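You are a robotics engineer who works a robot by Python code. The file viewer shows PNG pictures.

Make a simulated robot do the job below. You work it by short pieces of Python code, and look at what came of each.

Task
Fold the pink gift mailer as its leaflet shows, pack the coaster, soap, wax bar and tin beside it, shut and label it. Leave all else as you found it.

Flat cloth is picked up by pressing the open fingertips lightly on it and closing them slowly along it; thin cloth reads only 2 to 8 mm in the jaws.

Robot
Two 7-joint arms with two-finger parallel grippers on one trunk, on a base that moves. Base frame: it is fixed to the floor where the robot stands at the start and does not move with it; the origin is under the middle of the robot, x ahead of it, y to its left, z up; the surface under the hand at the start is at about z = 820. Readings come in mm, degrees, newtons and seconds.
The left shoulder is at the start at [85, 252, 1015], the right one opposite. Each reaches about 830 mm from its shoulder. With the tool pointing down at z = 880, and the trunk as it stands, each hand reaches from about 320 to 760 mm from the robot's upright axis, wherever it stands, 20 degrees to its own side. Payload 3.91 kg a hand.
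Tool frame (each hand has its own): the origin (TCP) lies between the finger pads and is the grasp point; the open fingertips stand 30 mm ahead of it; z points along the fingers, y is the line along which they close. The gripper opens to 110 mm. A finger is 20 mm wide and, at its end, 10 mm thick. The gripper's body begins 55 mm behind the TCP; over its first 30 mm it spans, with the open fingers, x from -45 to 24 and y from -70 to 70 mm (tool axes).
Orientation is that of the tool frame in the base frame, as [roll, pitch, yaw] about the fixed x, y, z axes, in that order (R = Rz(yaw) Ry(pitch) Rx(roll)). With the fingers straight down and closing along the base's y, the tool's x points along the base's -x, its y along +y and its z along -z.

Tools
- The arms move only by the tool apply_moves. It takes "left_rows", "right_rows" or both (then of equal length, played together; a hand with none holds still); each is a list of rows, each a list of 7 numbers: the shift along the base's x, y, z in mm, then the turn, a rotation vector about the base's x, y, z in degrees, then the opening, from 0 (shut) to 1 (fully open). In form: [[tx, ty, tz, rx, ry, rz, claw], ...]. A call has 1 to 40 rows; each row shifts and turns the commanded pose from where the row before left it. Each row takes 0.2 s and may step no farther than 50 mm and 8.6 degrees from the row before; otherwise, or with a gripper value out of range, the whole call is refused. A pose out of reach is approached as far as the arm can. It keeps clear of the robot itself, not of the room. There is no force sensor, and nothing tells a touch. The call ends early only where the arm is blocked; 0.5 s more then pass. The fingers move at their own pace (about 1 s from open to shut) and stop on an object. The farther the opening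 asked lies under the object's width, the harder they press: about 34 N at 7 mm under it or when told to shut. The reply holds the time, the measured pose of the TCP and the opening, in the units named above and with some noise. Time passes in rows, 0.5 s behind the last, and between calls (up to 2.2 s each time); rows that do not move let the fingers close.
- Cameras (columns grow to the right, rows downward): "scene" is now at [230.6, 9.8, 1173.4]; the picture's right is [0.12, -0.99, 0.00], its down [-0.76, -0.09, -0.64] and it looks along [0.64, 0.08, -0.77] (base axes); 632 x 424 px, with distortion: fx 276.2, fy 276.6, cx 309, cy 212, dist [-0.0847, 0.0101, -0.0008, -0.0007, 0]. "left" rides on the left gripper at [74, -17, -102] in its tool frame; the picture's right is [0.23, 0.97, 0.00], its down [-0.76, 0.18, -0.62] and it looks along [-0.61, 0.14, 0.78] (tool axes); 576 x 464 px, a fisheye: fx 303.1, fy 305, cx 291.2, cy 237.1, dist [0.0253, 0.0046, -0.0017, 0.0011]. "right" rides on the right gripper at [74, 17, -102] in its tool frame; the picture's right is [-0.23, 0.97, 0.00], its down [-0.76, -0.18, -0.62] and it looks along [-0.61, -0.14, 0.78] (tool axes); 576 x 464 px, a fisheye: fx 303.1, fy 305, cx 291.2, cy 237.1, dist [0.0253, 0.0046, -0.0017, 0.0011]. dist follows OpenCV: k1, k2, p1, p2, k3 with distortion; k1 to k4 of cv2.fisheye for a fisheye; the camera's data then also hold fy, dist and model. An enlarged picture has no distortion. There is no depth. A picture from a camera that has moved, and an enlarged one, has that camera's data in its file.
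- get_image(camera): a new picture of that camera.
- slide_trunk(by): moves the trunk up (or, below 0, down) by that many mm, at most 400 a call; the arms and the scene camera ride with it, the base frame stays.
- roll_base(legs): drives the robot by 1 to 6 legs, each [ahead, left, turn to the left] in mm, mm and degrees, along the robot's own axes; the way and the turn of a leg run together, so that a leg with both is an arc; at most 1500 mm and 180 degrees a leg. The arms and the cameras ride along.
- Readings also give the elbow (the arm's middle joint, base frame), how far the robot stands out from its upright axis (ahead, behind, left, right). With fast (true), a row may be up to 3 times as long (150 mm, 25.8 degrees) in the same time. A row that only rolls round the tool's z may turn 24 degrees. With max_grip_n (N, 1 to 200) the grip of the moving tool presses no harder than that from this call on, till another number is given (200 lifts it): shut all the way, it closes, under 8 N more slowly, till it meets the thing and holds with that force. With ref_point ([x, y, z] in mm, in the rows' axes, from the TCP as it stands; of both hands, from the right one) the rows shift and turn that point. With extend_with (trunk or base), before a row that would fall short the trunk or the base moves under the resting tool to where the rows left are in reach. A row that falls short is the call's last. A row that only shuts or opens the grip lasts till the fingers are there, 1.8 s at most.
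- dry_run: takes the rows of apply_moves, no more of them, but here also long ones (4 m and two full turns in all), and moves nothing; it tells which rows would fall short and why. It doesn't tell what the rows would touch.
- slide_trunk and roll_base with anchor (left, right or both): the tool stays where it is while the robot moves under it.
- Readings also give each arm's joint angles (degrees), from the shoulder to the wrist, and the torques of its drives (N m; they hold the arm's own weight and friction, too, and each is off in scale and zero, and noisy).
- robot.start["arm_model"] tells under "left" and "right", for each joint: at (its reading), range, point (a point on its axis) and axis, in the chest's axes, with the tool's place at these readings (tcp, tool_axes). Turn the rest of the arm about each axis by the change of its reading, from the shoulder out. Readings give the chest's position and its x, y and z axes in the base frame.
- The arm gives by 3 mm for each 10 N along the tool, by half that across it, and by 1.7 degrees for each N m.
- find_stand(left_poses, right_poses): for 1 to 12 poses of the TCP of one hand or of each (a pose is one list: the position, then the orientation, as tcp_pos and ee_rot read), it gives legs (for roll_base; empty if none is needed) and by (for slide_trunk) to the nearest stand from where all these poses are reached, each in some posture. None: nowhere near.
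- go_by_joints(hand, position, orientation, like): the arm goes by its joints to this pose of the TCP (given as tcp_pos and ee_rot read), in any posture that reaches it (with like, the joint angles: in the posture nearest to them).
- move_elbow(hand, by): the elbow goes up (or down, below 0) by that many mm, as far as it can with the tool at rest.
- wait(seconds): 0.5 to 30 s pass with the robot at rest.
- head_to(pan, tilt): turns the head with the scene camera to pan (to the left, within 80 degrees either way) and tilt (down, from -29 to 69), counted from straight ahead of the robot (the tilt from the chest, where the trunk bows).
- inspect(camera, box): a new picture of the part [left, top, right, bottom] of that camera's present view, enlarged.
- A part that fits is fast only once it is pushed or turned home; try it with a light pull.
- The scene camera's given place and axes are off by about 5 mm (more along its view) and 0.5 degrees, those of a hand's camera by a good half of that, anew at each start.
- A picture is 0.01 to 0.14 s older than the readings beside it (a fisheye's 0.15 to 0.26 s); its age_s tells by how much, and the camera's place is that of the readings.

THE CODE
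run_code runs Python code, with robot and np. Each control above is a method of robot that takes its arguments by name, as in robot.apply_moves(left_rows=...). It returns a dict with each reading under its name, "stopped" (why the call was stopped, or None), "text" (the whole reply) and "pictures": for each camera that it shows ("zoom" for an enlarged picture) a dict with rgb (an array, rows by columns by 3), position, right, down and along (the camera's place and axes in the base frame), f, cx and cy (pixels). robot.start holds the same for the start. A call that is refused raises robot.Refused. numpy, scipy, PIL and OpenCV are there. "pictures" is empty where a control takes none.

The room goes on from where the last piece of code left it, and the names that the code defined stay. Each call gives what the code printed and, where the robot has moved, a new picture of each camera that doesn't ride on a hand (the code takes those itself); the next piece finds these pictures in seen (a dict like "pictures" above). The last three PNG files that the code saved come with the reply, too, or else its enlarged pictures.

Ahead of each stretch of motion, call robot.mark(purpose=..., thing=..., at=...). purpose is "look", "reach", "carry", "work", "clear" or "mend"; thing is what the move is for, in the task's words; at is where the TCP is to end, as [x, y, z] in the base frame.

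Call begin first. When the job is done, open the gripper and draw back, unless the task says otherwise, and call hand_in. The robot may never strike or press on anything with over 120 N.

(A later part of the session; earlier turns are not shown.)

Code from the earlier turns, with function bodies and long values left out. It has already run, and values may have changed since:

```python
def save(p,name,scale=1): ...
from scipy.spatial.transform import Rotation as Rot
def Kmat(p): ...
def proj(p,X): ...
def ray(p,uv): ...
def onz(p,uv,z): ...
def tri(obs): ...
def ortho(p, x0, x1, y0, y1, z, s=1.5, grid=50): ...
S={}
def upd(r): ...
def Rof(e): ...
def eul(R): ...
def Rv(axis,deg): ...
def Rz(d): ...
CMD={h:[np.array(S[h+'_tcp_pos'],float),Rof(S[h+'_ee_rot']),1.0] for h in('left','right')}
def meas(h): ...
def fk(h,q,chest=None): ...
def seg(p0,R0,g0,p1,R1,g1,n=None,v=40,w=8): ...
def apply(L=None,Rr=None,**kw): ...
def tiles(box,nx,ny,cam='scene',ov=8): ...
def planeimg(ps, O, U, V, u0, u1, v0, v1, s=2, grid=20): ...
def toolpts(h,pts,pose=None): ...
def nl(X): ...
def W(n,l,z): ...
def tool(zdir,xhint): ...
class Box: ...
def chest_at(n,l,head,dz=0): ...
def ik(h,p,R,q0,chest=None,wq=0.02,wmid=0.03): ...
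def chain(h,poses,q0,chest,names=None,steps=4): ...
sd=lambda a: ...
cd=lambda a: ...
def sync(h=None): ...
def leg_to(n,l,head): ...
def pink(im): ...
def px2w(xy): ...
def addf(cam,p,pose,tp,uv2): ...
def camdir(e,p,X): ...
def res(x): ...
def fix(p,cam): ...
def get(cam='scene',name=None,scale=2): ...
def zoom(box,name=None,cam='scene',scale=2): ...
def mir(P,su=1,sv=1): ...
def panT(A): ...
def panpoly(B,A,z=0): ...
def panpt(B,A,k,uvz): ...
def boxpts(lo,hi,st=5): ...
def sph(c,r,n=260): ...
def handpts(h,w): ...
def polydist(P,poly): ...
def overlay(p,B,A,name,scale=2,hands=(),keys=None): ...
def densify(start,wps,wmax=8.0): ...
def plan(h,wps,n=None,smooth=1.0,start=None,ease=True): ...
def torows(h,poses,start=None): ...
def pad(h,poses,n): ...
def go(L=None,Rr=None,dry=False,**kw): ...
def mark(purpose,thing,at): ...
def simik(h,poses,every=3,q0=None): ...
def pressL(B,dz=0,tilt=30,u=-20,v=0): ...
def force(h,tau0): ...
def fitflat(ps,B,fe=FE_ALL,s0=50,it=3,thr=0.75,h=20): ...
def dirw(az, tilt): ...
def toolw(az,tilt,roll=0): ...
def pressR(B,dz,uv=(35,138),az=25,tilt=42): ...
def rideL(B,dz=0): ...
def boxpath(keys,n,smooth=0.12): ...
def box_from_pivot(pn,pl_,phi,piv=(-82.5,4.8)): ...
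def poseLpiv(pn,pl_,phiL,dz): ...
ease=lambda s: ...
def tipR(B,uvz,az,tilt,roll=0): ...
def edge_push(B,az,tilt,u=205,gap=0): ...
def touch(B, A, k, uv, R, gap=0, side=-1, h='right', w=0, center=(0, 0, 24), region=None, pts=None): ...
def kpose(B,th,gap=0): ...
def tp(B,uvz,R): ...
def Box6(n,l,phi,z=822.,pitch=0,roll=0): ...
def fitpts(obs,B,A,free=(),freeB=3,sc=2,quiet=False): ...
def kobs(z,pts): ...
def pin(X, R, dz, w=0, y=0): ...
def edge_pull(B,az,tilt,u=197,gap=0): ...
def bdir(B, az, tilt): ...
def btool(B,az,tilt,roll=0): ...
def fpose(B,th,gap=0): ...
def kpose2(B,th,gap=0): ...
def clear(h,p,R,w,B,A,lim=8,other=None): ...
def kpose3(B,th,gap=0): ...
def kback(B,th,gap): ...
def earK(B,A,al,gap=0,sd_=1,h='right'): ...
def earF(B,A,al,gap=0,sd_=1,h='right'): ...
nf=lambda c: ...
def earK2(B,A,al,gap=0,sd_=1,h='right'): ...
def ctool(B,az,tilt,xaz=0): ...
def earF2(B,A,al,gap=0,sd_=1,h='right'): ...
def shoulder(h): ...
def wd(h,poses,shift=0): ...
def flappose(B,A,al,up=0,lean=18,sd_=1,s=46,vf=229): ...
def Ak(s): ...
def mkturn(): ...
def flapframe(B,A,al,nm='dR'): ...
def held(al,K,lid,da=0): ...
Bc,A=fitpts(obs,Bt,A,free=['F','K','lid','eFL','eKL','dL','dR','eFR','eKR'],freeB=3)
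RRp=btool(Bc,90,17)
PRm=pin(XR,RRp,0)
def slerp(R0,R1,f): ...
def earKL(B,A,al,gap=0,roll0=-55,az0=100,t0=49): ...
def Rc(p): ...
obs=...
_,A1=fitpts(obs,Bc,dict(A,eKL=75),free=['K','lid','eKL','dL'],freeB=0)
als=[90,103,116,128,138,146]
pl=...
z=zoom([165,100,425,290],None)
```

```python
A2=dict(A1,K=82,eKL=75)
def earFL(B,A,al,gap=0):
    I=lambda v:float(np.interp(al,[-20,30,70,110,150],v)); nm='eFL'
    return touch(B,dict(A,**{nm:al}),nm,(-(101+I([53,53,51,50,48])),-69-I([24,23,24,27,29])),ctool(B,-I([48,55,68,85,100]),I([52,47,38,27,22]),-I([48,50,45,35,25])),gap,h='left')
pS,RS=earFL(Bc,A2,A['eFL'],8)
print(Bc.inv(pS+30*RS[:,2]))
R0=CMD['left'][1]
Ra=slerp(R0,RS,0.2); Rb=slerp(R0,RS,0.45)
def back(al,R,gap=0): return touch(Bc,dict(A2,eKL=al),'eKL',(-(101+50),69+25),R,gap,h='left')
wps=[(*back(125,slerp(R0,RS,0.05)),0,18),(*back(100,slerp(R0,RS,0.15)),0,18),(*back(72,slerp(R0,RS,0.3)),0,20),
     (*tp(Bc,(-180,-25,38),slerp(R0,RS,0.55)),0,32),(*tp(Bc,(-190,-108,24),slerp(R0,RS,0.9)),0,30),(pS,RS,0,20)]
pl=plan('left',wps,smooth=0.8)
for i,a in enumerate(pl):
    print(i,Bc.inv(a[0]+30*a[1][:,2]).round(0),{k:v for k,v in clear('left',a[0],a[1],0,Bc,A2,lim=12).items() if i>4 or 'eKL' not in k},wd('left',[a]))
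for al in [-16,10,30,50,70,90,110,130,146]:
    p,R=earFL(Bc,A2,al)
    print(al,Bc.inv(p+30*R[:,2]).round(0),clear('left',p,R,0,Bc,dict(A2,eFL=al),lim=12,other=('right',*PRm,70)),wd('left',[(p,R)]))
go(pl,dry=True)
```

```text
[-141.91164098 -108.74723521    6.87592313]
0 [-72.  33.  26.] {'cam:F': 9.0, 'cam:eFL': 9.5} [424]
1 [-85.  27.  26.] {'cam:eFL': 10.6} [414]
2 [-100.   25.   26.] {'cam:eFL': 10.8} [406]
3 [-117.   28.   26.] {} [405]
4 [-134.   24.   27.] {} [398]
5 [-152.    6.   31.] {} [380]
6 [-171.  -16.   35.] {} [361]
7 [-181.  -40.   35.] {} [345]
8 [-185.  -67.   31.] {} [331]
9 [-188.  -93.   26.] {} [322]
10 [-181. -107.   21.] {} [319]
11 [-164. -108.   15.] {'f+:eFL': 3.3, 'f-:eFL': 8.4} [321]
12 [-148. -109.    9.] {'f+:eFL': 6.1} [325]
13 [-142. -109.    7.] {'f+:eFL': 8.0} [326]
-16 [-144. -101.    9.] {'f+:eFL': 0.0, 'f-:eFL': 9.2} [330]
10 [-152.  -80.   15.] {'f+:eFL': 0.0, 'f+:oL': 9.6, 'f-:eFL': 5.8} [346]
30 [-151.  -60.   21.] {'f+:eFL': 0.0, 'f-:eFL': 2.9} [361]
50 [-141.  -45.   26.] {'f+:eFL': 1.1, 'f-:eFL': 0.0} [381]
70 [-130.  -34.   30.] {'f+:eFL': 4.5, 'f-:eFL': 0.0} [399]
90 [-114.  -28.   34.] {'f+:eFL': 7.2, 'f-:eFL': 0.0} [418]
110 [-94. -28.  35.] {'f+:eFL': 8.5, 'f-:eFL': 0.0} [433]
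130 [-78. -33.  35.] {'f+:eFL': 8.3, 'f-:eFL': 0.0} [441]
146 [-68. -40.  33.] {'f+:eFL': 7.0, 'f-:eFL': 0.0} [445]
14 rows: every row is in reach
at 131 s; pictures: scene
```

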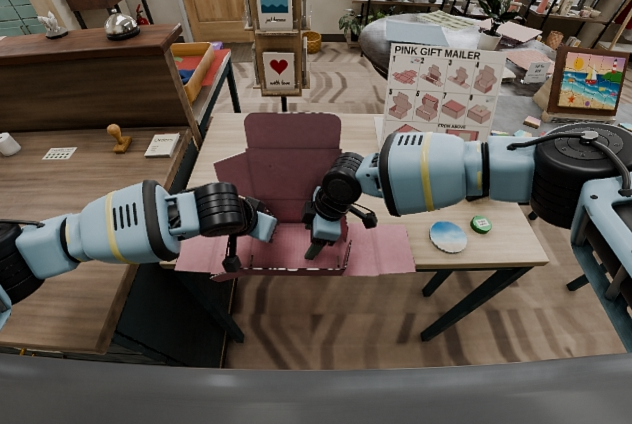

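```python
wps[4]=(*tp(Bc,(-188,-114,24),slerp(R0,RS,0.9)),0,30)
pl=plan('left',wps,smooth=0.8)
mark('reach','pink gift mailer: front-left ear',pS)
r=go(pl)
z=zoom([165,100,425,290],None)
overlay(z,Bc,A2,'o.png',hands=['left','right'])
l0=get('left'); overlay(l0,Bc,A2,'l0.png',hands=['left'])
```

```text
left tcp [454.5 236.6 846. ] rot [-178.9, 51.6, 109.2] w 0.2 err [ 1.1 -1.3 -1.5] 0.2 q [55.4, 67.8, -84.1, 129.0, 8.6, -25.2, 47.3]
right tcp [501.    1.7 855. ] rot [-180.0, 17.2, -113.4] w 69.7 err [1.6 0.4 9.4] 0.2 q [104.3, 16.7, -114.4, 84.6, 96.0, -48.3, -24.8]
at 134 s; pictures: scene, o.png, l0.png
```

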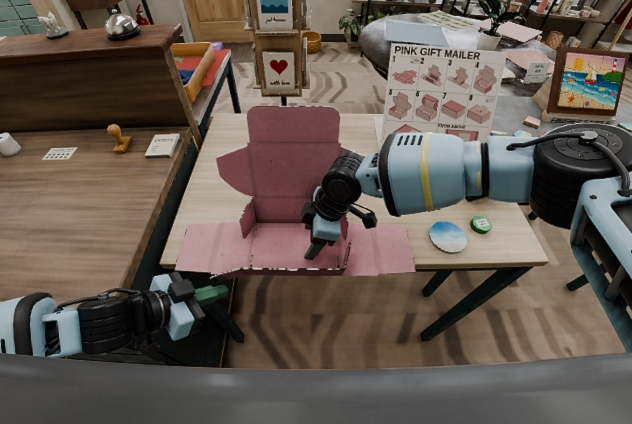

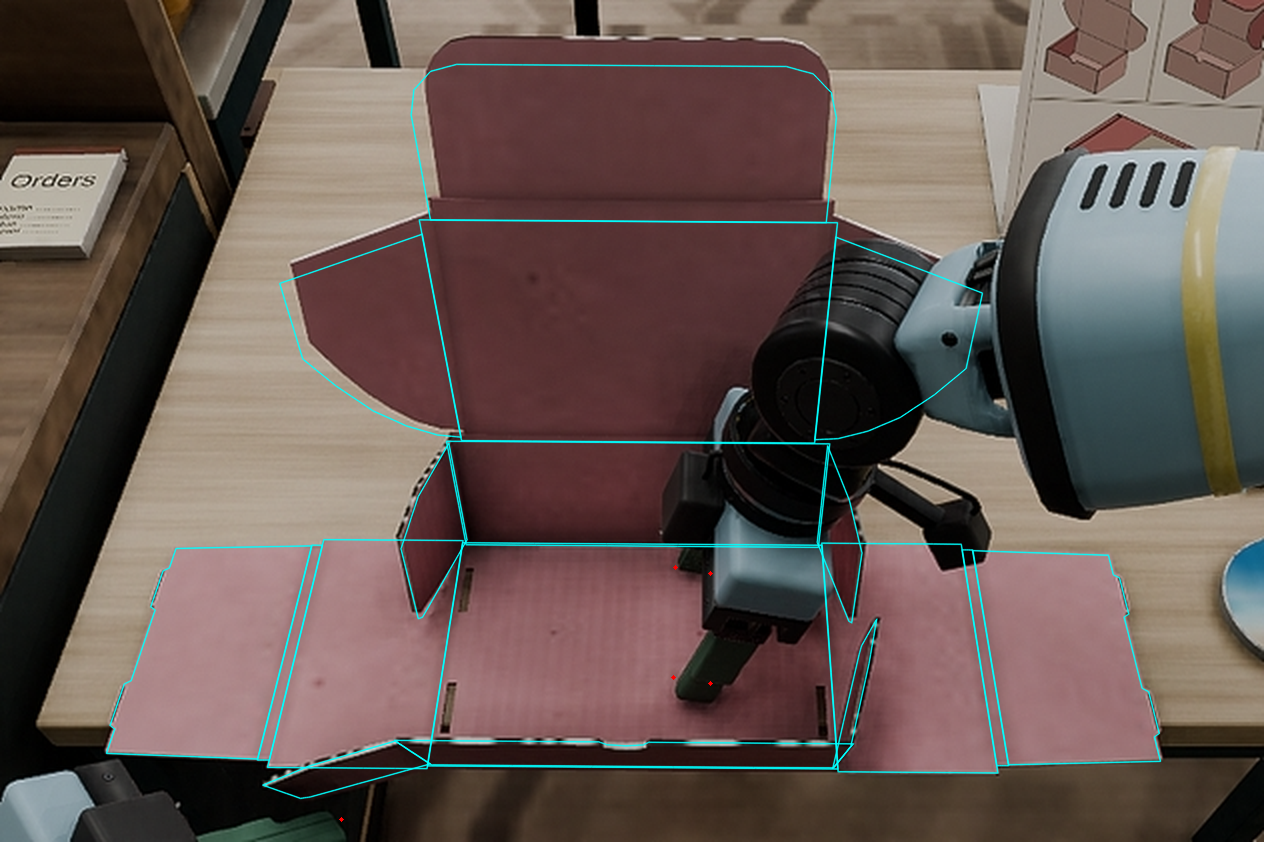

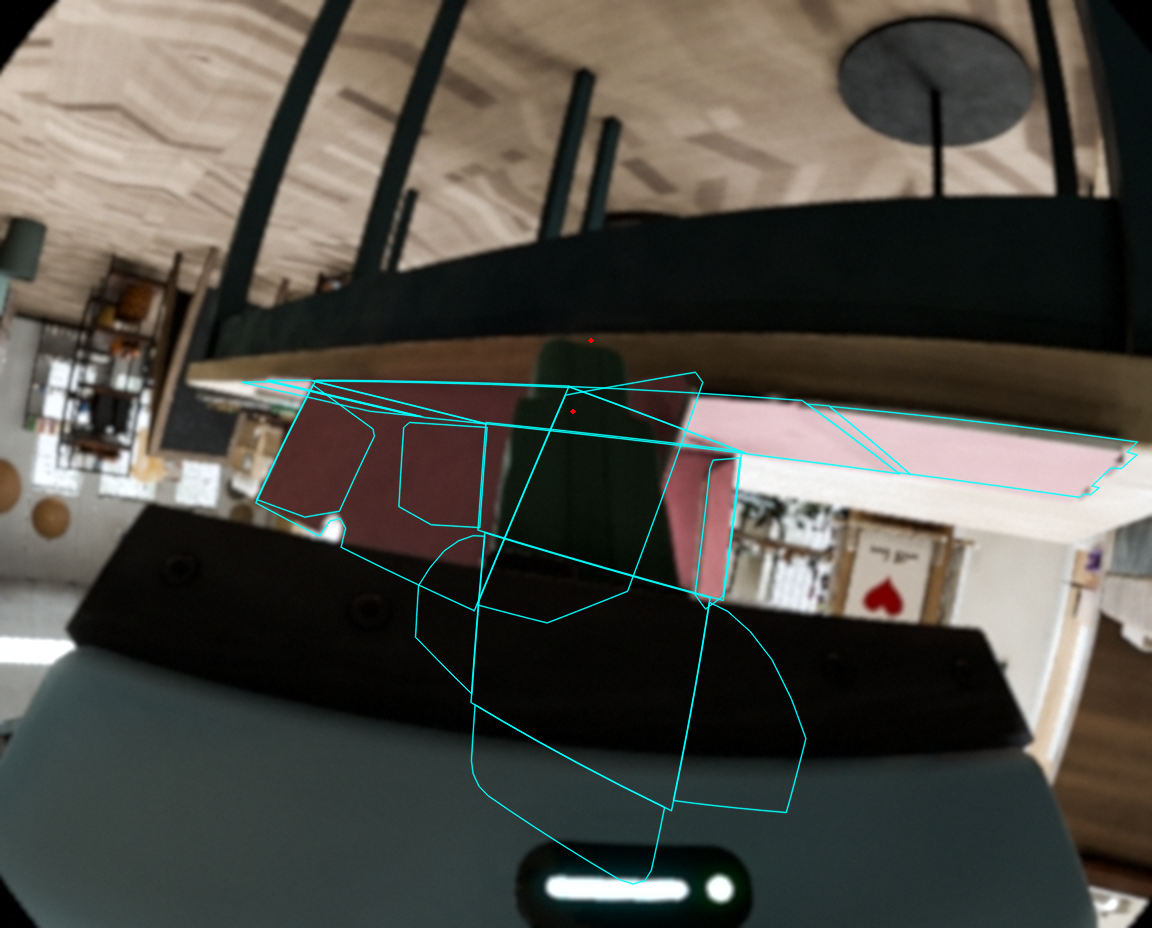

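```python
A=dict(A,eKL=74)
Fa=lambda al: float(np.interp(al,[-16,20,60,100,146],[72.4,76,82,84,82]))
als=[-16,-2,12,26,40,54,68,80]
pl=plan('left',[(*earFL(Bc,dict(A,F=Fa(al)),al),0,11) for al in als],smooth=0.5)
for a in pl: print(Bc.inv(a[0]+30*a[1][:,2]).round(0),{k:v for k,v in clear('left',a[0],a[1],0,Bc,dict(A,eFL=80,F=83),lim=8).items() if 'eFL' not in k})
mark('work','pink gift mailer: fold the front-left ear in',earFL(Bc,dict(A,F=82),146)[0])
r=go(pl)
z=zoom([165,120,425,310],None)
overlay(z,Bc,dict(A,eFL=80,F=83),'o.png',hands=['left','right'])
r0=get('right'); overlay(r0,Bc,dict(A,eFL=80,F=83),'r0.png',hands=['left'])
```

```text
[-144. -103.    9.] {}
[-148.  -94.   12.] {}
[-151.  -85.   14.] {}
[-152.  -75.   17.] {}
[-152.  -65.   19.] {}
[-149.  -56.   21.] {}
[-146.  -47.   22.] {}
[-140.  -39.   23.] {}
[-134.  -32.   23.] {}
[-127.  -27.   24.] {}
[-122.  -24.   25.] {}
left tcp [533.  180.2 870.1] rot [-157.9, 27.9, 124.9] w 0.2 err [ 0.8 -0.9 -0.9] 0.3 q [96.0, 52.5, -106.3, 109.3, 85.0, -34.3, 15.7]
right tcp [501.    1.7 855. ] rot [-180.0, 17.2, -113.4] w 69.7 err [1.6 0.4 9.4] 0.2 q [104.5, 16.7, -114.4, 84.8, 95.9, -48.4, -24.6]
at 136 s; pictures: scene, o.png, r0.png
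```

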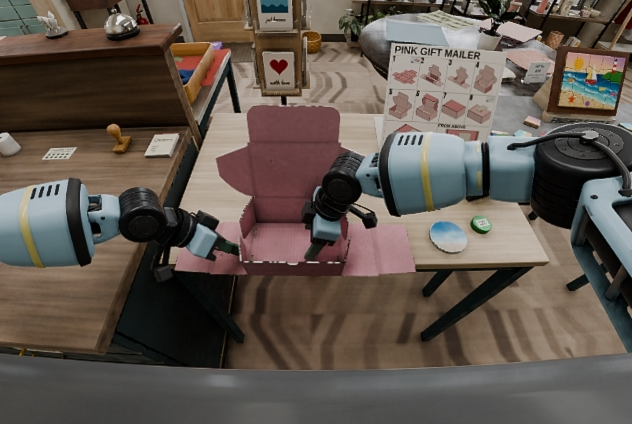

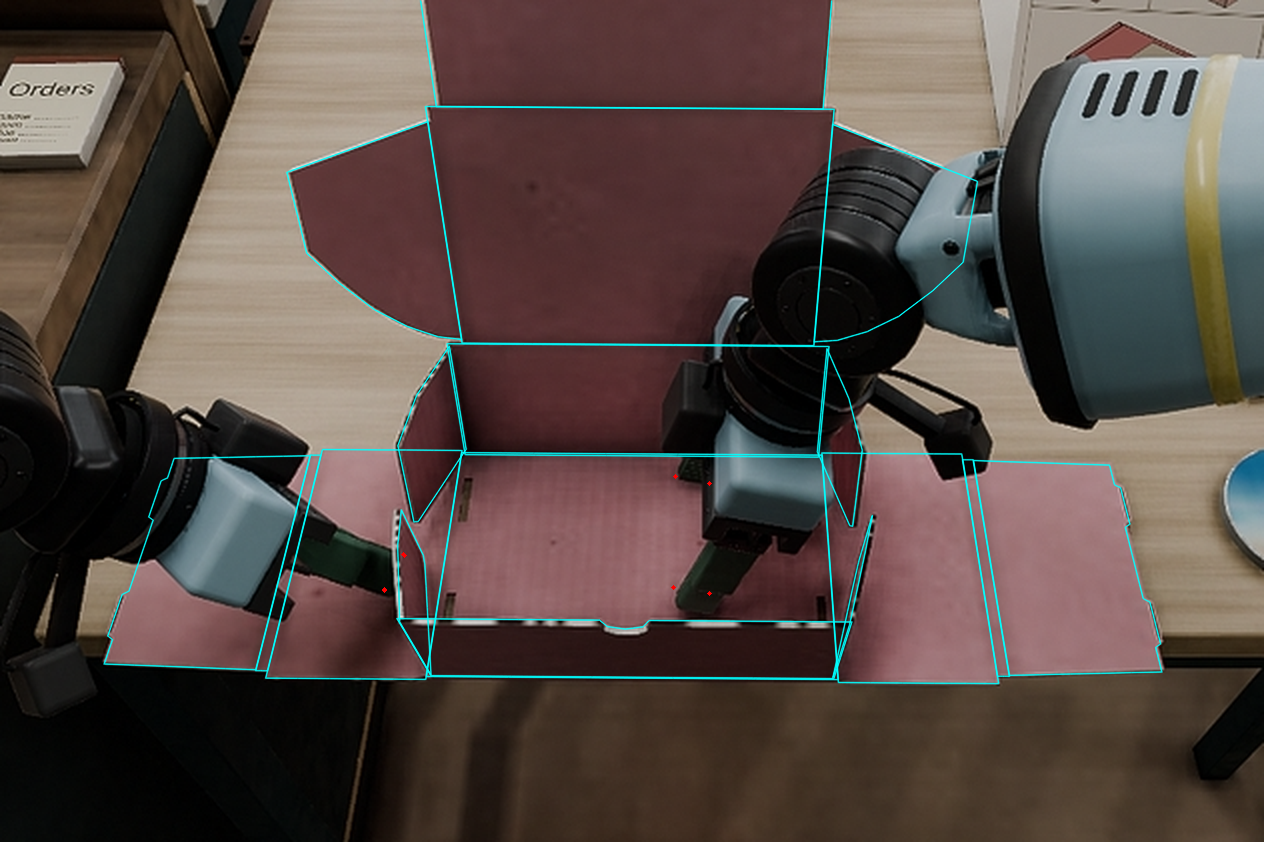

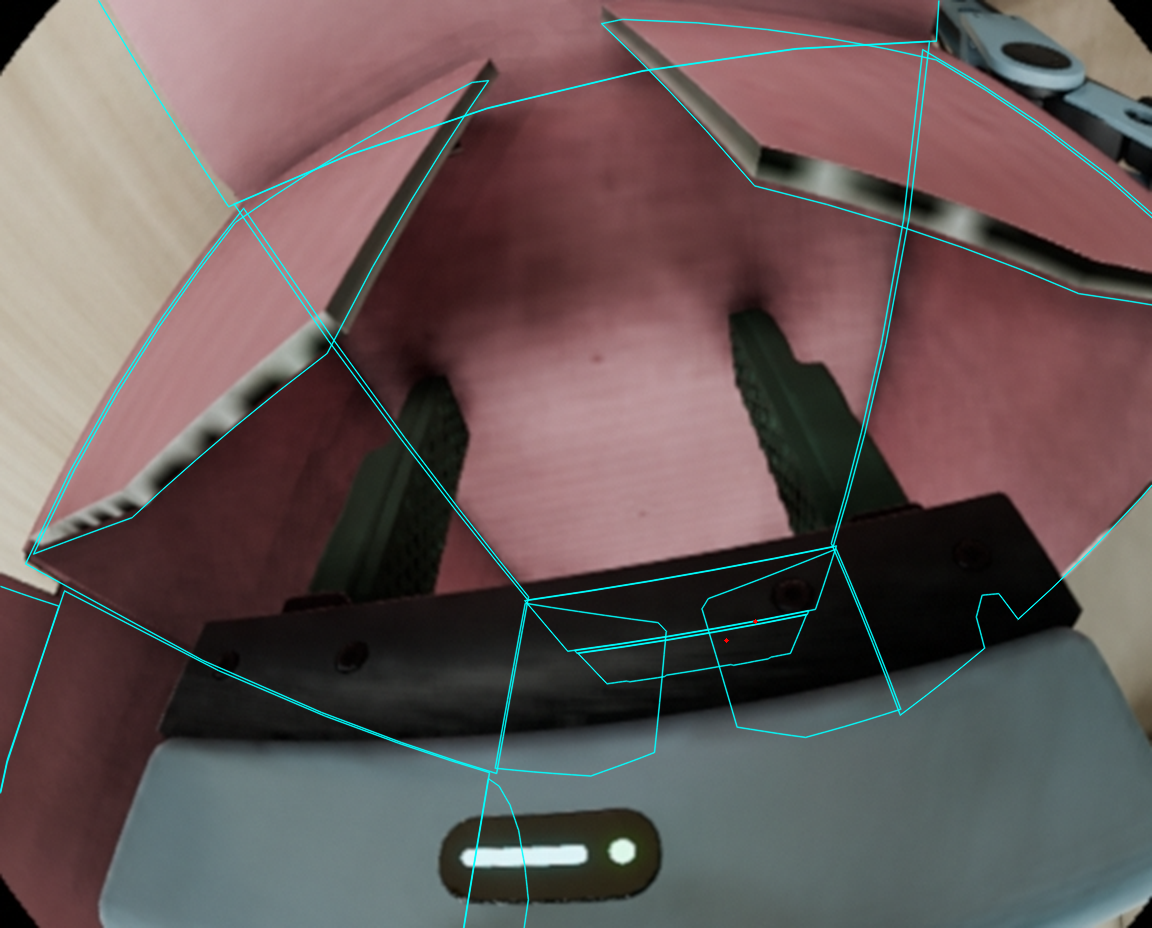

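```python
als=[94,108,122,135,147]
pl=plan('left',[(*earFL(Bc,dict(A,F=Fa(al)-1),al),0,11) for al in als],smooth=0.5)
for a in pl: print(Bc.inv(a[0]+30*a[1][:,2]).round(0),{k:v for k,v in clear('left',a[0],a[1],0,Bc,dict(A,eFL=147,F=82),lim=10,other=('right',*PRm,70)).items() if 'eFL' not in k})
r=go(pl+[pl[-1]]*2)
z=zoom([165,120,425,310],None)
overlay(z,Bc,dict(A,eFL=147,F=81),'o.png',hands=['left','right'])
l0=get('left'); overlay(l0,Bc,dict(A,eFL=147,F=81),'l0.png',hands=['left'])
```

```text
[-118.  -23.   25.] {}
[-109.  -21.   26.] {}
[-99. -21.  27.] {}
[-90. -22.  27.] {}
[-80. -26.  28.] {}
[-72. -31.  28.] {}
[-67. -35.  28.] {}
left tcp [505.5 126.9 877.2] rot [-158.4, 6.1, 133.1] w 0.2 err [ 0.5 -0.2 -0.8] 0.2 q [101.0, 36.3, -107.0, 101.1, 94.1, -51.9, 35.4]
right tcp [501.    1.7 855. ] rot [-180.0, 17.2, -113.4] w 69.7 err [1.6 0.4 9.4] 0.2 q [104.1, 16.6, -114.4, 84.5, 96.0, -48.3, -24.8]
at 138 s; pictures: scene, o.png, l0.png
```

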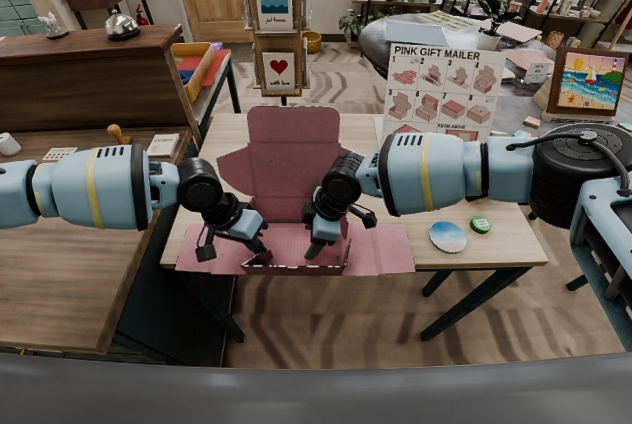

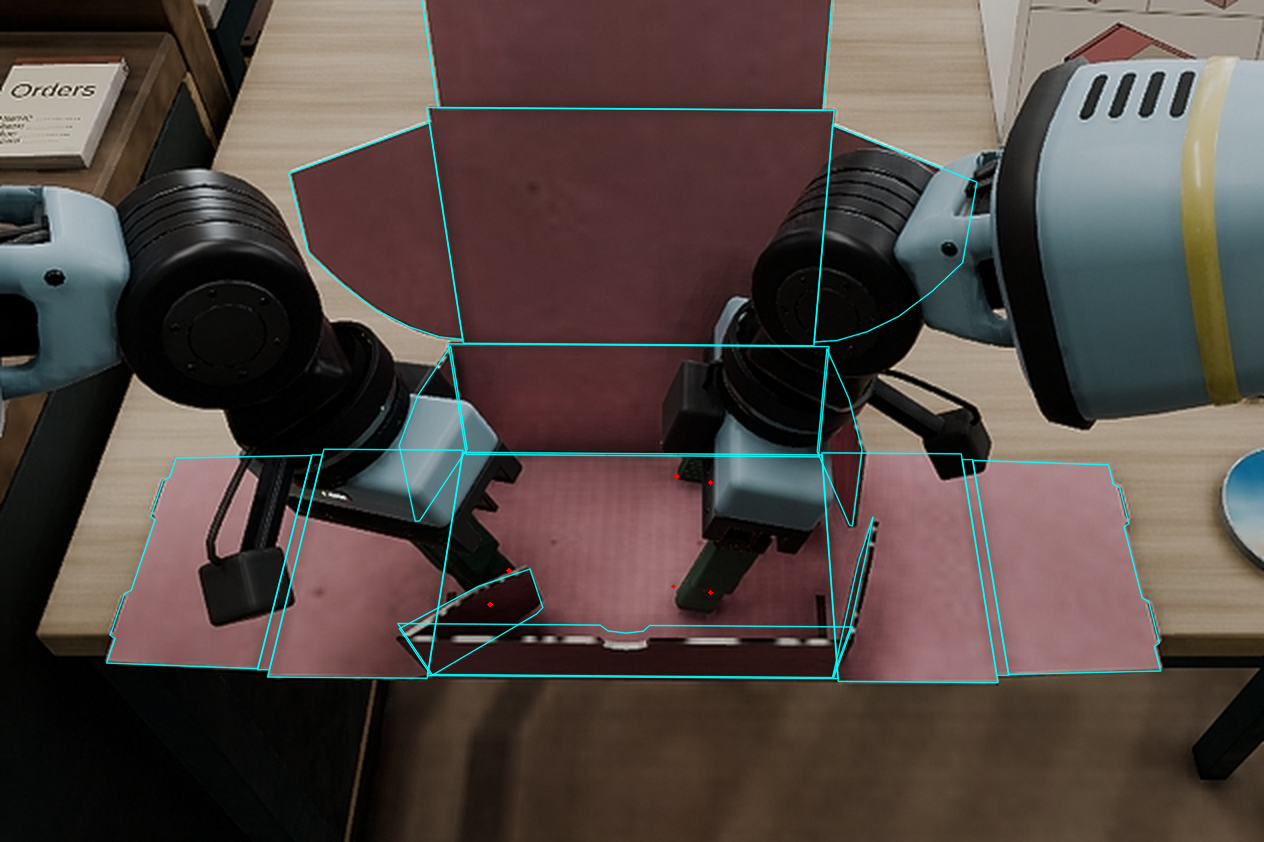

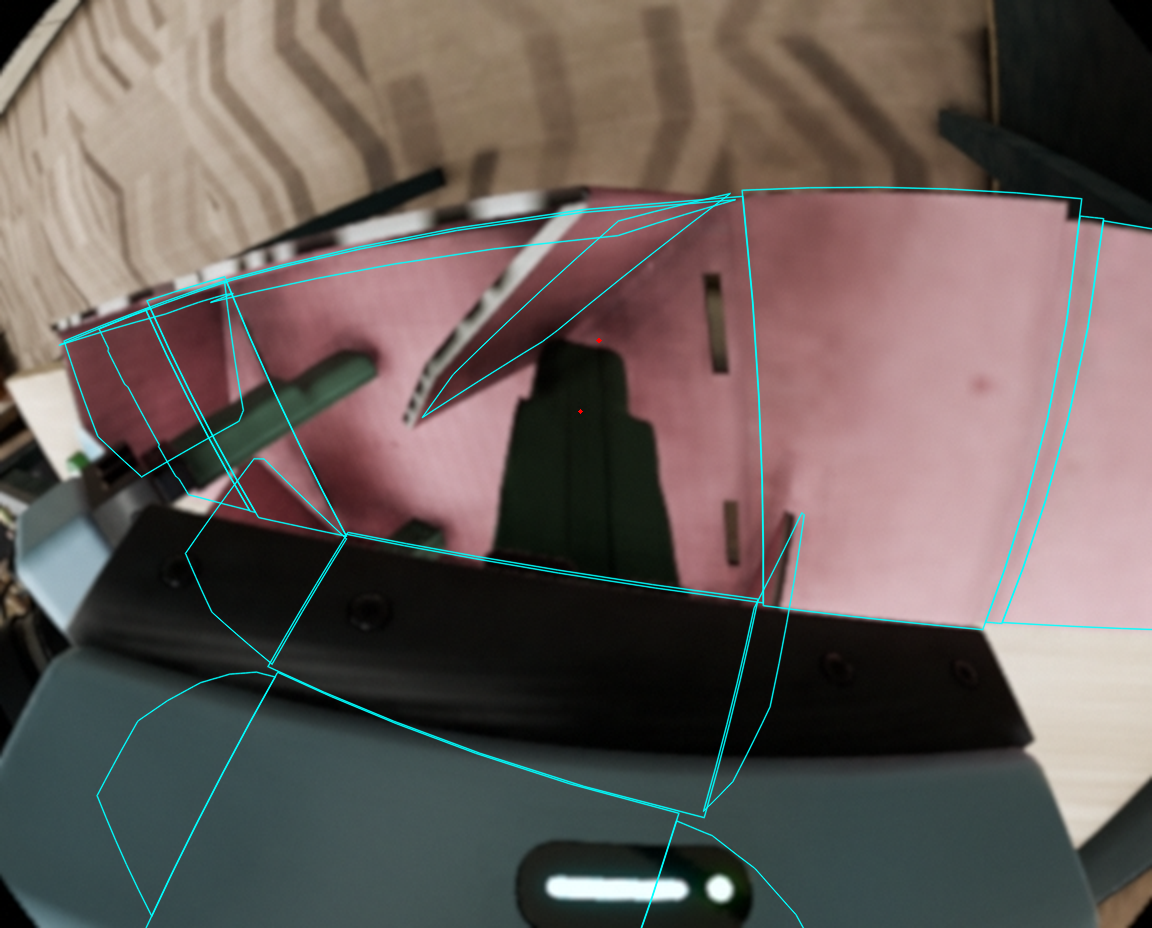

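```python
def stool(B,s,t,lean):
    # tool down, camera toward the robot; t: hand leans toward the robot; lean: hand leans outward (side s: -1 left, +1 right)
    R=np.array([[0,-1,0],[-1,0,0],[0,0,-1.]]).T
    R=Rot.from_rotvec([0,np.radians(s*lean),0]).as_matrix()@Rot.from_rotvec([np.radians(t),0,0]).as_matrix()@R
    return B.R@R
def sideA(A,s,th,ph):
    c='L' if s<0 else 'R'; e=dict(A); e.update({'o'+c:th,'r'+c:ph/2,'i'+c:ph/2})
    # ears are pushed in by the wall
    lim=90-np.degrees(np.arcsin(np.clip((1+7*np.tan(np.radians(max(90-th,0))))/64,0,1))) if th>5 else 0
    for k in('eF'+c,'eK'+c): e[k]=max(e[k],min(lim,90))
    return e
def sidepose(B,A,s,th,ph,ua,v,t,lean,w,gap=0):
    h='left' if s<0 else 'right'; c='L' if s<0 else 'R'; k=('o' if ua<186 else 'i')+c
    R=stool(B,s,t,lean); fi='f-' if s<0 else 'f+'; Q=handpts(h,w)[fi]
    Rk,tk=panT(sideA(A,s,th,ph))[k]; nrm=(B.R@Rk)[:,2]@R   # inward normal in tool axes
    yc=s*(w/2+5+5*np.clip(3*s*nrm[1],-1,1))
    reg=[(s*103,-70.5),(s*269,-66),(s*269,66),(s*103,70.5)] if ph<5 else None
    p,R=touch(B,sideA(A,s,th,ph),k,(s*ua,v),R,gap,h=h,w=w,center=(0,yc,28),region=reg,pts=Q)
    return p,R,w/110
print(stool(Bc,-1,0,20).T@Bc.R)
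def fhold(B,F,u=42,r=36,t=17):
    Rr_=Rot.from_rotvec(np.radians(90-F)*B.U).as_matrix()@btool(B,90,t)
    tip=panpt(B,dict(A,F=F),'F',(u,-69-r,-0.9))
    return tip-30*Rr_[:,2],Rr_
A3=dict(A,eFL=75,F=89)
RH=fhold(Bc,89)
KF=[(0,0,168,-60,66,0,0,7),(15,0,168,-60,64,0,0,0),(35,0,170,-54,60,3,0,0),(55,0,173,-46,54,8,0,0),(74,0,178,-38,47,14,0,0),(85,8,205,-26,38,22,10,0),(87,30,228,-14,26,28,35,0),
    (87,55,234,-7,17,30,62,0),(88,80,236,-3,12,28,78,0),(89,100,236,0,10,22,68,0),(90,125,236,0,10,13,52,0),(90,150,236,0,10,6,35,0),(90,170,236,0,10,1,18,0),(90,180,236,0,10,0,8,0)]
for kf in KF:
    p,R,g=sidepose(Bc,A3,-1,*kf); w=kf[6]
    ti=Bc.inv(p+R@[0,-w/2,30]); to=Bc.inv(p+R@[0,w/2,30])
    print(kf[:2],'in',ti.round(0),'out',to.round(0),clear('left',p,R,w,Bc,sideA(A3,-1,kf[0],kf[1]),lim=9,other=('right',*RH,2)),wd('left',[(p,R)]))
print(clear('right',*RH,2,Bc,A3,lim=15),wd('right',[RH]))
```

```text
[[ 8.48619022e-18 -1.00000000e+00  0.00000000e+00]
 [-9.39692621e-01 -7.30308848e-17 -3.42020143e-01]
 [ 3.42020143e-01  2.10708891e-17 -9.39692621e-01]]
(0, 0) in [-173.  -58.  -25.] out [-173.  -58.  -25.] {'f+:oL': 6.0, 'f+:rL': 7.5, 'f+:table': 5.8, 'f-:oL': 6.0, 'f-:table': 5.9} [372]
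(15, 0) in [-179.  -58.   -0.] out [-179.  -58.   -0.] {'f+:oL': 1.6, 'f+:rL': 3.9, 'f+:iL': 5.4, 'f-:oL': 0.0, 'f-:rL': 4.2} [346]
(35, 0) in [-178.  -52.   21.] out [-178.  -52.   21.] {'f+:rL': 7.9, 'f+:iL': 8.0, 'f-:oL': 0.0, 'f-:rL': 2.9, 'f-:iL': 6.1} [324]
(55, 0) in [-166.  -44.   44.] out [-166.  -44.   44.] {'f-:oL': 5.4, 'f-:rL': 2.7, 'f-:iL': 0.0} [307]
(74, 0) in [-139.  -37.   66.] out [-139.  -37.   66.] {'f-:oL': 1.6, 'f-:rL': 1.0, 'f-:iL': 0.1} [303]
(85, 8) in [-122.  -25.   96.] out [-131.  -25.   92.] {'f-:rL': 8.3, 'f-:iL': 0.0} [311]
(87, 30) in [-102.  -13.  116.] out [-132.  -13.  100.] {'f-:iL': 0.0} [347]
(87, 55) in [-78.  -6. 112.] out [-132.   -6.   81.] {'f-:iL': 0.0} [385]
(88, 80) in [-57.  -3.  96.] out [-126.   -3.   60.] {'f-:iL': 0.0} [411]
(89, 100) in [-52.   0.  78.] out [-115.    0.   52.] {'f-:iL': 0.0} [424]
(90, 125) in [-57.   0.  56.] out [-107.    0.   44.] {'f+:eFL': 4.2, 'f+:eKL': 6.0, 'f+:oL': 3.2, 'f-:iL': 0.0} [432]
(90, 150) in [-71.   0.  39.] out [-106.    0.   36.] {'f+:eFL': 3.2, 'f+:eKL': 3.8, 'f+:oL': 2.1, 'f+:rL': 7.6, 'f-:iL': 0.0} [439]
(90, 170) in [-87.   0.  32.] out [-105.    0.   31.] {'f+:eFL': 2.5, 'f+:eKL': 2.6, 'f+:oL': 1.4, 'f+:rL': 3.1, 'f+:iL': 8.3, 'f-:rL': 8.8, 'f-:iL': 0.0} [444]
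(90, 180) in [-96.   0.  30.] out [-104.    0.   30.] {'f+:eFL': 1.2, 'f+:eKL': 1.3, 'f+:oL': 0.2, 'f+:rL': 1.1, 'f+:iL': 6.2, 'f-:eFL': 4.8, 'f-:eKL': 5.0, 'f-:oL': 6.0, 'f-:rL': 0.9, 'f-:iL': 0.0} [444]
{'f+:F': 0.1, 'f-:F': 0.1} [425]
at 138 s; pictures: none, as the robot has not moved
```

```python
A4=dict(A,eFL=75,F=73)
p0,RS,_=sidepose(Bc,A4,-1,*KF[0])
R0=CMD['left'][1]
def backF(al,R,gap=0): return touch(Bc,dict(A4,F=78,eFL=al),'eFL',(-(101+50),-69-25),R,gap,h='left')
wps=[(*backF(122,slerp(R0,RS,0.0)),0,18),(*backF(97,slerp(R0,RS,0.04)),0,18),(*backF(70,slerp(R0,RS,0.12)),0,20),
     (*tp(Bc,(-172,-62,32),slerp(R0,RS,0.45)),0,30),(*tp(Bc,(-178,-98,8),slerp(R0,RS,0.8)),0,28),(*tp(Bc,(-175,-84,-25),RS),0,25),(p0,RS,0,16)]
pl=plan('left',wps,smooth=0.8)
pF,RF=fhold(Bc,73)
Rm=slerp(RRp,RF,0.3)
wr=[(*tp(Bc,(40,6,60),RRp),0.6,32),(*tp(Bc,(42,-30,100),Rm),0.42,36),(*tp(Bc,(42,-98,98),RF),0.3,36),(pF,RF,0.3,22)]
pr=[tuple(CMD['right'])]*5+plan('right',wr,smooth=0.8)
n_=max(len(pl),len(pr)); pl=pad('left',pl,n_); pr=pad('right',pr,n_)
for i,(a,b) in enumerate(zip(pl,pr)):
    print(i,Bc.inv(a[0]+30*a[1][:,2]).round(0),{k:v for k,v in clear('left',a[0],a[1],0,Bc,A4,lim=10,other=('right',b[0],b[1],b[2]*110)).items() if i>4 or 'eFL' not in k},'|',Bc.inv(b[0]+30*b[1][:,2]).round(0),clear('right',b[0],b[1],b[2]*110+4,Bc,A4,lim=10) if i>4 else '')
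go(pl,pr,dry=True); q=simik('left',pl)
```

```text
0 [-73. -32.  28.] {} | [30. 12. -5.] 
1 [-87. -26.  28.] {} | [30. 12. -5.] 
2 [-105.  -25.   28.] {} | [30. 12. -5.] 
3 [-122.  -30.   27.] {} | [30. 12. -5.] 
4 [-138.  -38.   27.] {} | [30. 12. -5.] 
5 [-151.  -47.   29.] {} | [32. 11.  5.] {'f+:base': 1.9, 'f+:table': 3.6, 'f-:base': 1.9, 'f-:table': 3.6}
6 [-164.  -57.   30.] {} | [36.  9. 30.] {}
7 [-172.  -67.   28.] {} | [39.  2. 58.] {}
8 [-175.  -78.   21.] {} | [ 41. -15.  83.] {}
9 [-176.  -89.   13.] {} | [ 42. -40.  97.] {}
10 [-177.  -94.    2.] {} | [ 42. -70.  99.] {}
11 [-176.  -88.  -14.] {} | [ 42. -91.  93.] {}
12 [-175.  -77.  -24.] {} | [ 42. -92.  77.] {}
13 [-173.  -64.  -25.] {'f+:oL': 8.3, 'f+:rL': 9.9, 'f-:oL': 8.3} | [ 42. -86.  57.] {}
14 [-173.  -58.  -25.] {'f+:oL': 6.0, 'f+:rL': 7.5, 'f+:iL': 9.7, 'f+:table': 5.8, 'f-:oL': 6.0, 'f-:table': 5.9} | [ 42. -81.  40.] {}
15 [-173.  -58.  -25.] {'f+:oL': 6.0, 'f+:rL': 7.5, 'f+:iL': 9.7, 'f+:table': 5.8, 'f-:oL': 6.0, 'f-:table': 5.9} | [ 42. -80.  34.] {}
16 rows: every row is in reach
0 [  98.   37. -103.  101.   93.  -55.   34.] err 0.0 0.0 elbow [ 287.  644. 1152.] wrist [ 431.  390. 1054.]
3 [ 92.  47. -96. 107.  82. -56.  36.] err 0.0 0.0 elbow [ 249.  689. 1135.] wrist [ 409.  438. 1054.]
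6 [ 79.  60. -90. 128.  42. -55.  62.] err 0.0 0.0 elbow [ 179.  739. 1112.] wrist [ 303.  465. 1042.]
9 [ 55.  60. -86. 136.  -8. -67.  86.] err 0.0 0.0 elbow [ 127.  739. 1053.] wrist [200. 448. 981.]
12 [ 38.  49. -82. 122. -41. -73.  96.] err 0.0 0.0 elbow [ 97. 697. 982.] wrist [173. 412. 889.]
15 [ 35.  47. -75. 120. -40. -69.  93.] err 0.0 0.0 elbow [ 90. 689. 971.] wrist [191. 410. 887.]
at 138 s; pictures: scene
```

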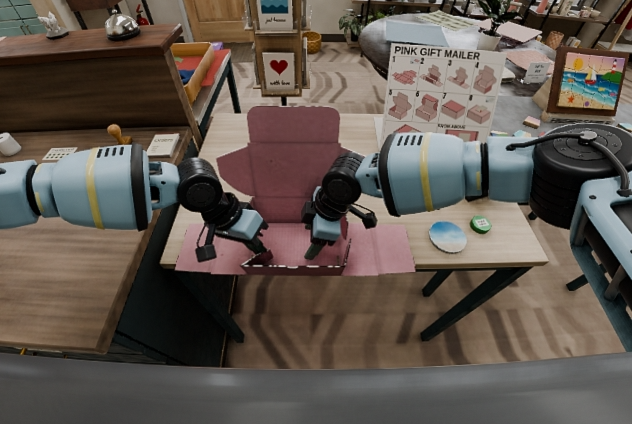

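```python
mark('reach','pink gift mailer: left side wall (left hand) and front wall (right hand)',p0)
r=go(pl,pr)
print(nl(S['left_elbow']),nl(S['right_elbow']))
z=zoom([165,120,425,310],None)
overlay(z,Bc,A4,'o.png',hands=['left','right'])
l0=get('left'); overlay(l0,Bc,A4,'l0.png',hands=['left'])
r0=get('right'); overlay(r0,Bc,A4,'r0.png',hands=['right'])
```

```text
left tcp [493.6 234.2 808.2] rot [-179.8, 65.8, 156.7] w 0.2 err [-0.7 -0.6 -1.4] 0.2 q [64.3, 46.2, -109.4, 120.2, -33.8, -82.3, 110.7]
right tcp [400.8  30.  882.9] rot [-162.3, 15.9, -108.2] w 33.1 err [-2.4 -0.4 -0.1] 0.4 q [111.6, 21.9, -122.2, 120.5, 50.3, -50.9, 23.3]
[[ 185.7  683.3 1025. ]] [[ 326.7 -139.5 1210.5]]
at 142 s; pictures: scene, o.png, l0.png, r0.png
```

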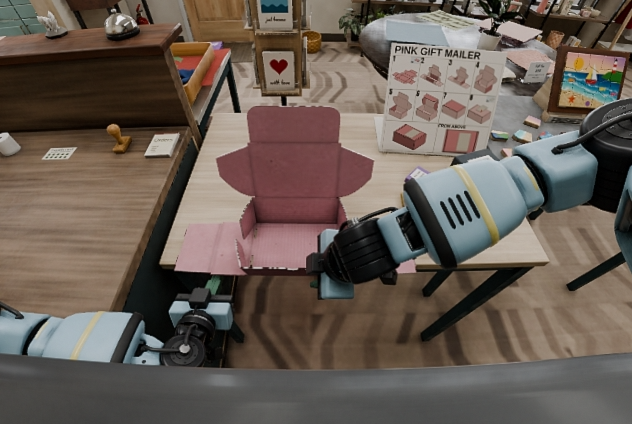

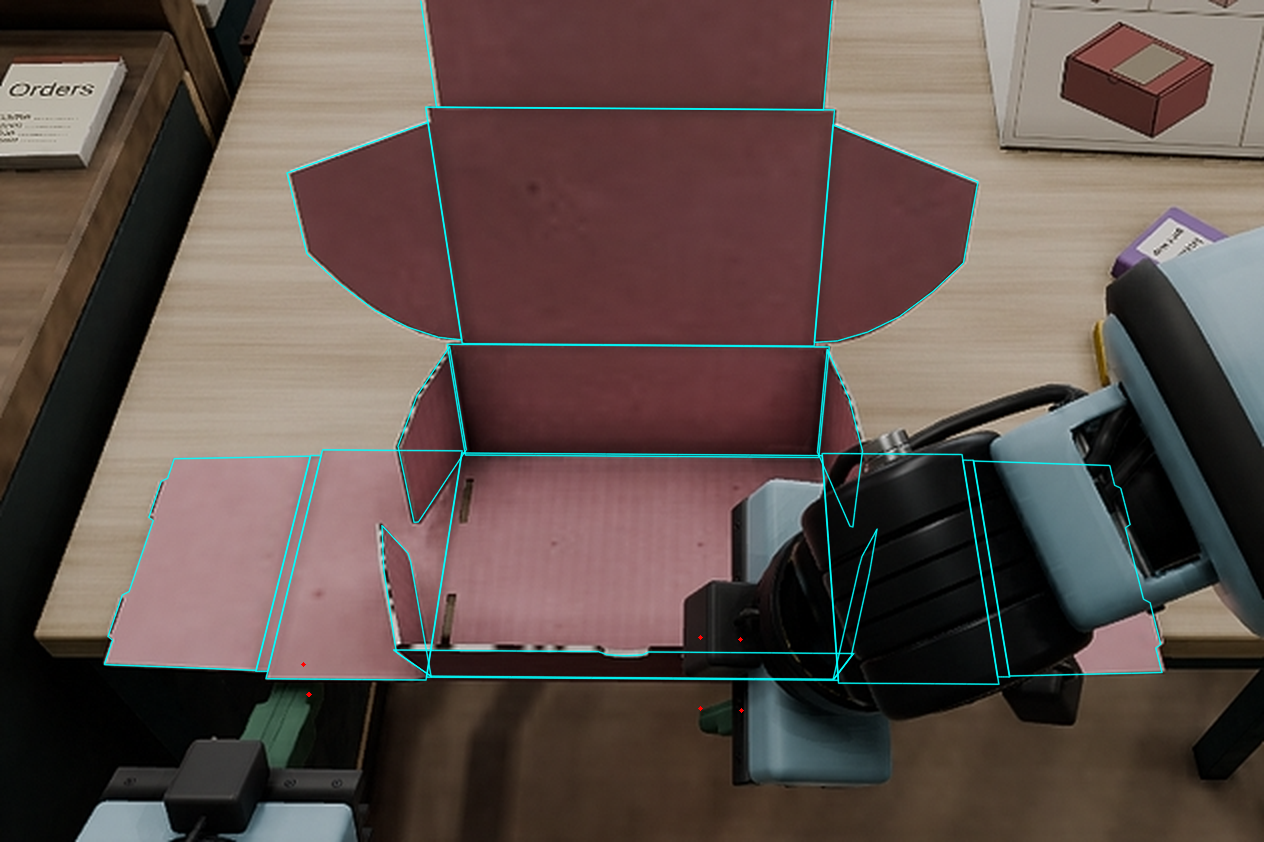

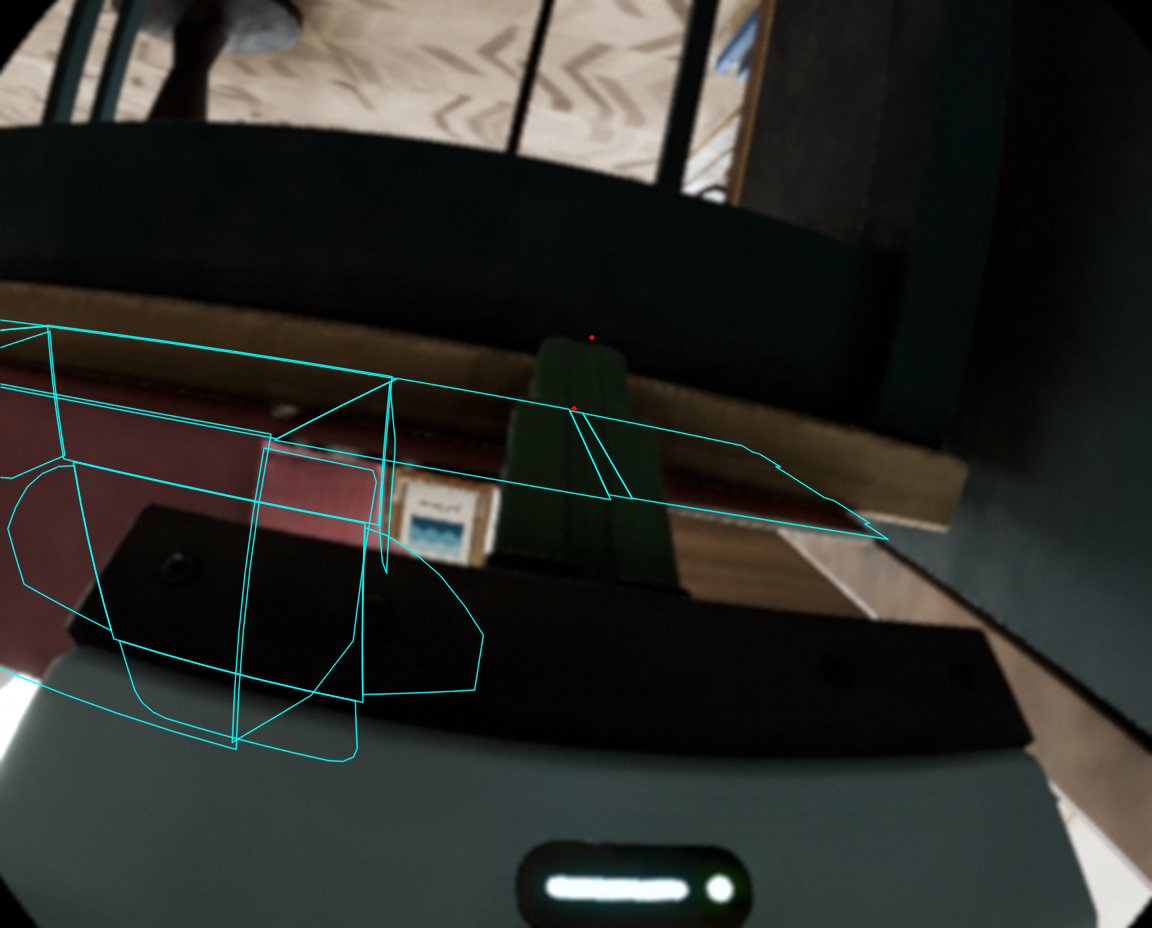

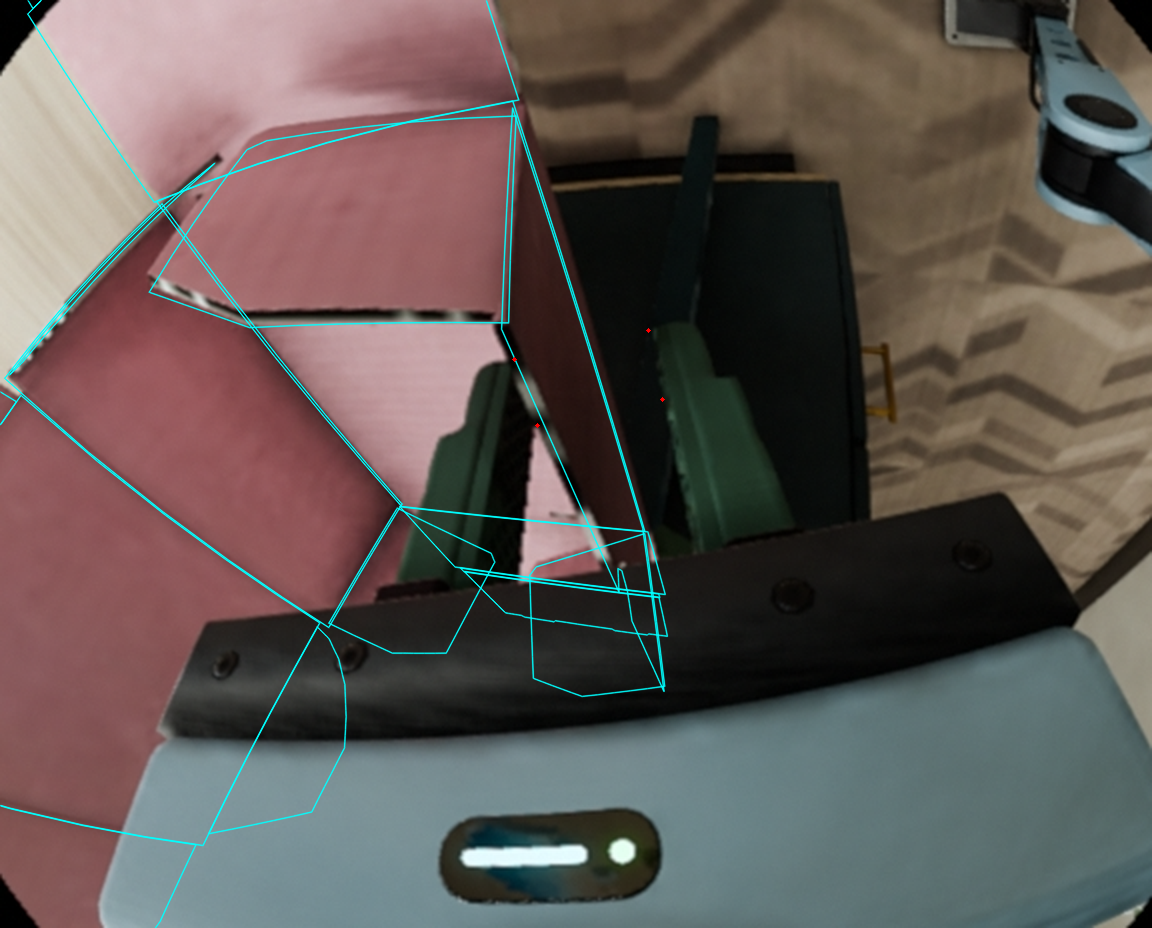

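```python
off=Bc.d(0,1.0,0.5)
pr=[(pF+off,RF,0.12),(pF+off,RF,0.0),(pF+off,RF,0.0)]
for F_ in (76,80,84,87.5,89.5):
    p,R=fhold(Bc,F_); pr.append((p+off+Bc.d(0,0,0.4),R,0.0))
mark('work','pink gift mailer: hold the front wall upright',pr[-1][0])
r=go(None,pr)
z=zoom([165,120,425,310],None)
overlay(z,Bc,A3,'o.png',hands=['left','right'])
r0=get('right'); overlay(r0,Bc,A3,'r0.png',hands=['right'])
print(Bc.inv(meas('right')[0]+30*meas('right')[1][:,2]))
```

```text
left tcp [493.7 234.2 808.1] rot [-179.8, 65.8, 156.7] w 0.2 err [-0.6 -0.6 -1.5] 0.2 q [64.3, 46.2, -109.4, 120.1, -33.8, -82.2, 110.7]
right tcp [419.2  22.6 886.4] rot [-179.4, 16.9, -112.8] w 2.6 err [-1.7 -0.1 -0.3] 0.5 q [114.5, 21.1, -121.9, 108.0, 86.8, -43.1, -4.1]
[ 42.83681684 -69.86621733  35.69716636]
at 145 s; pictures: scene, o.png, r0.png
```

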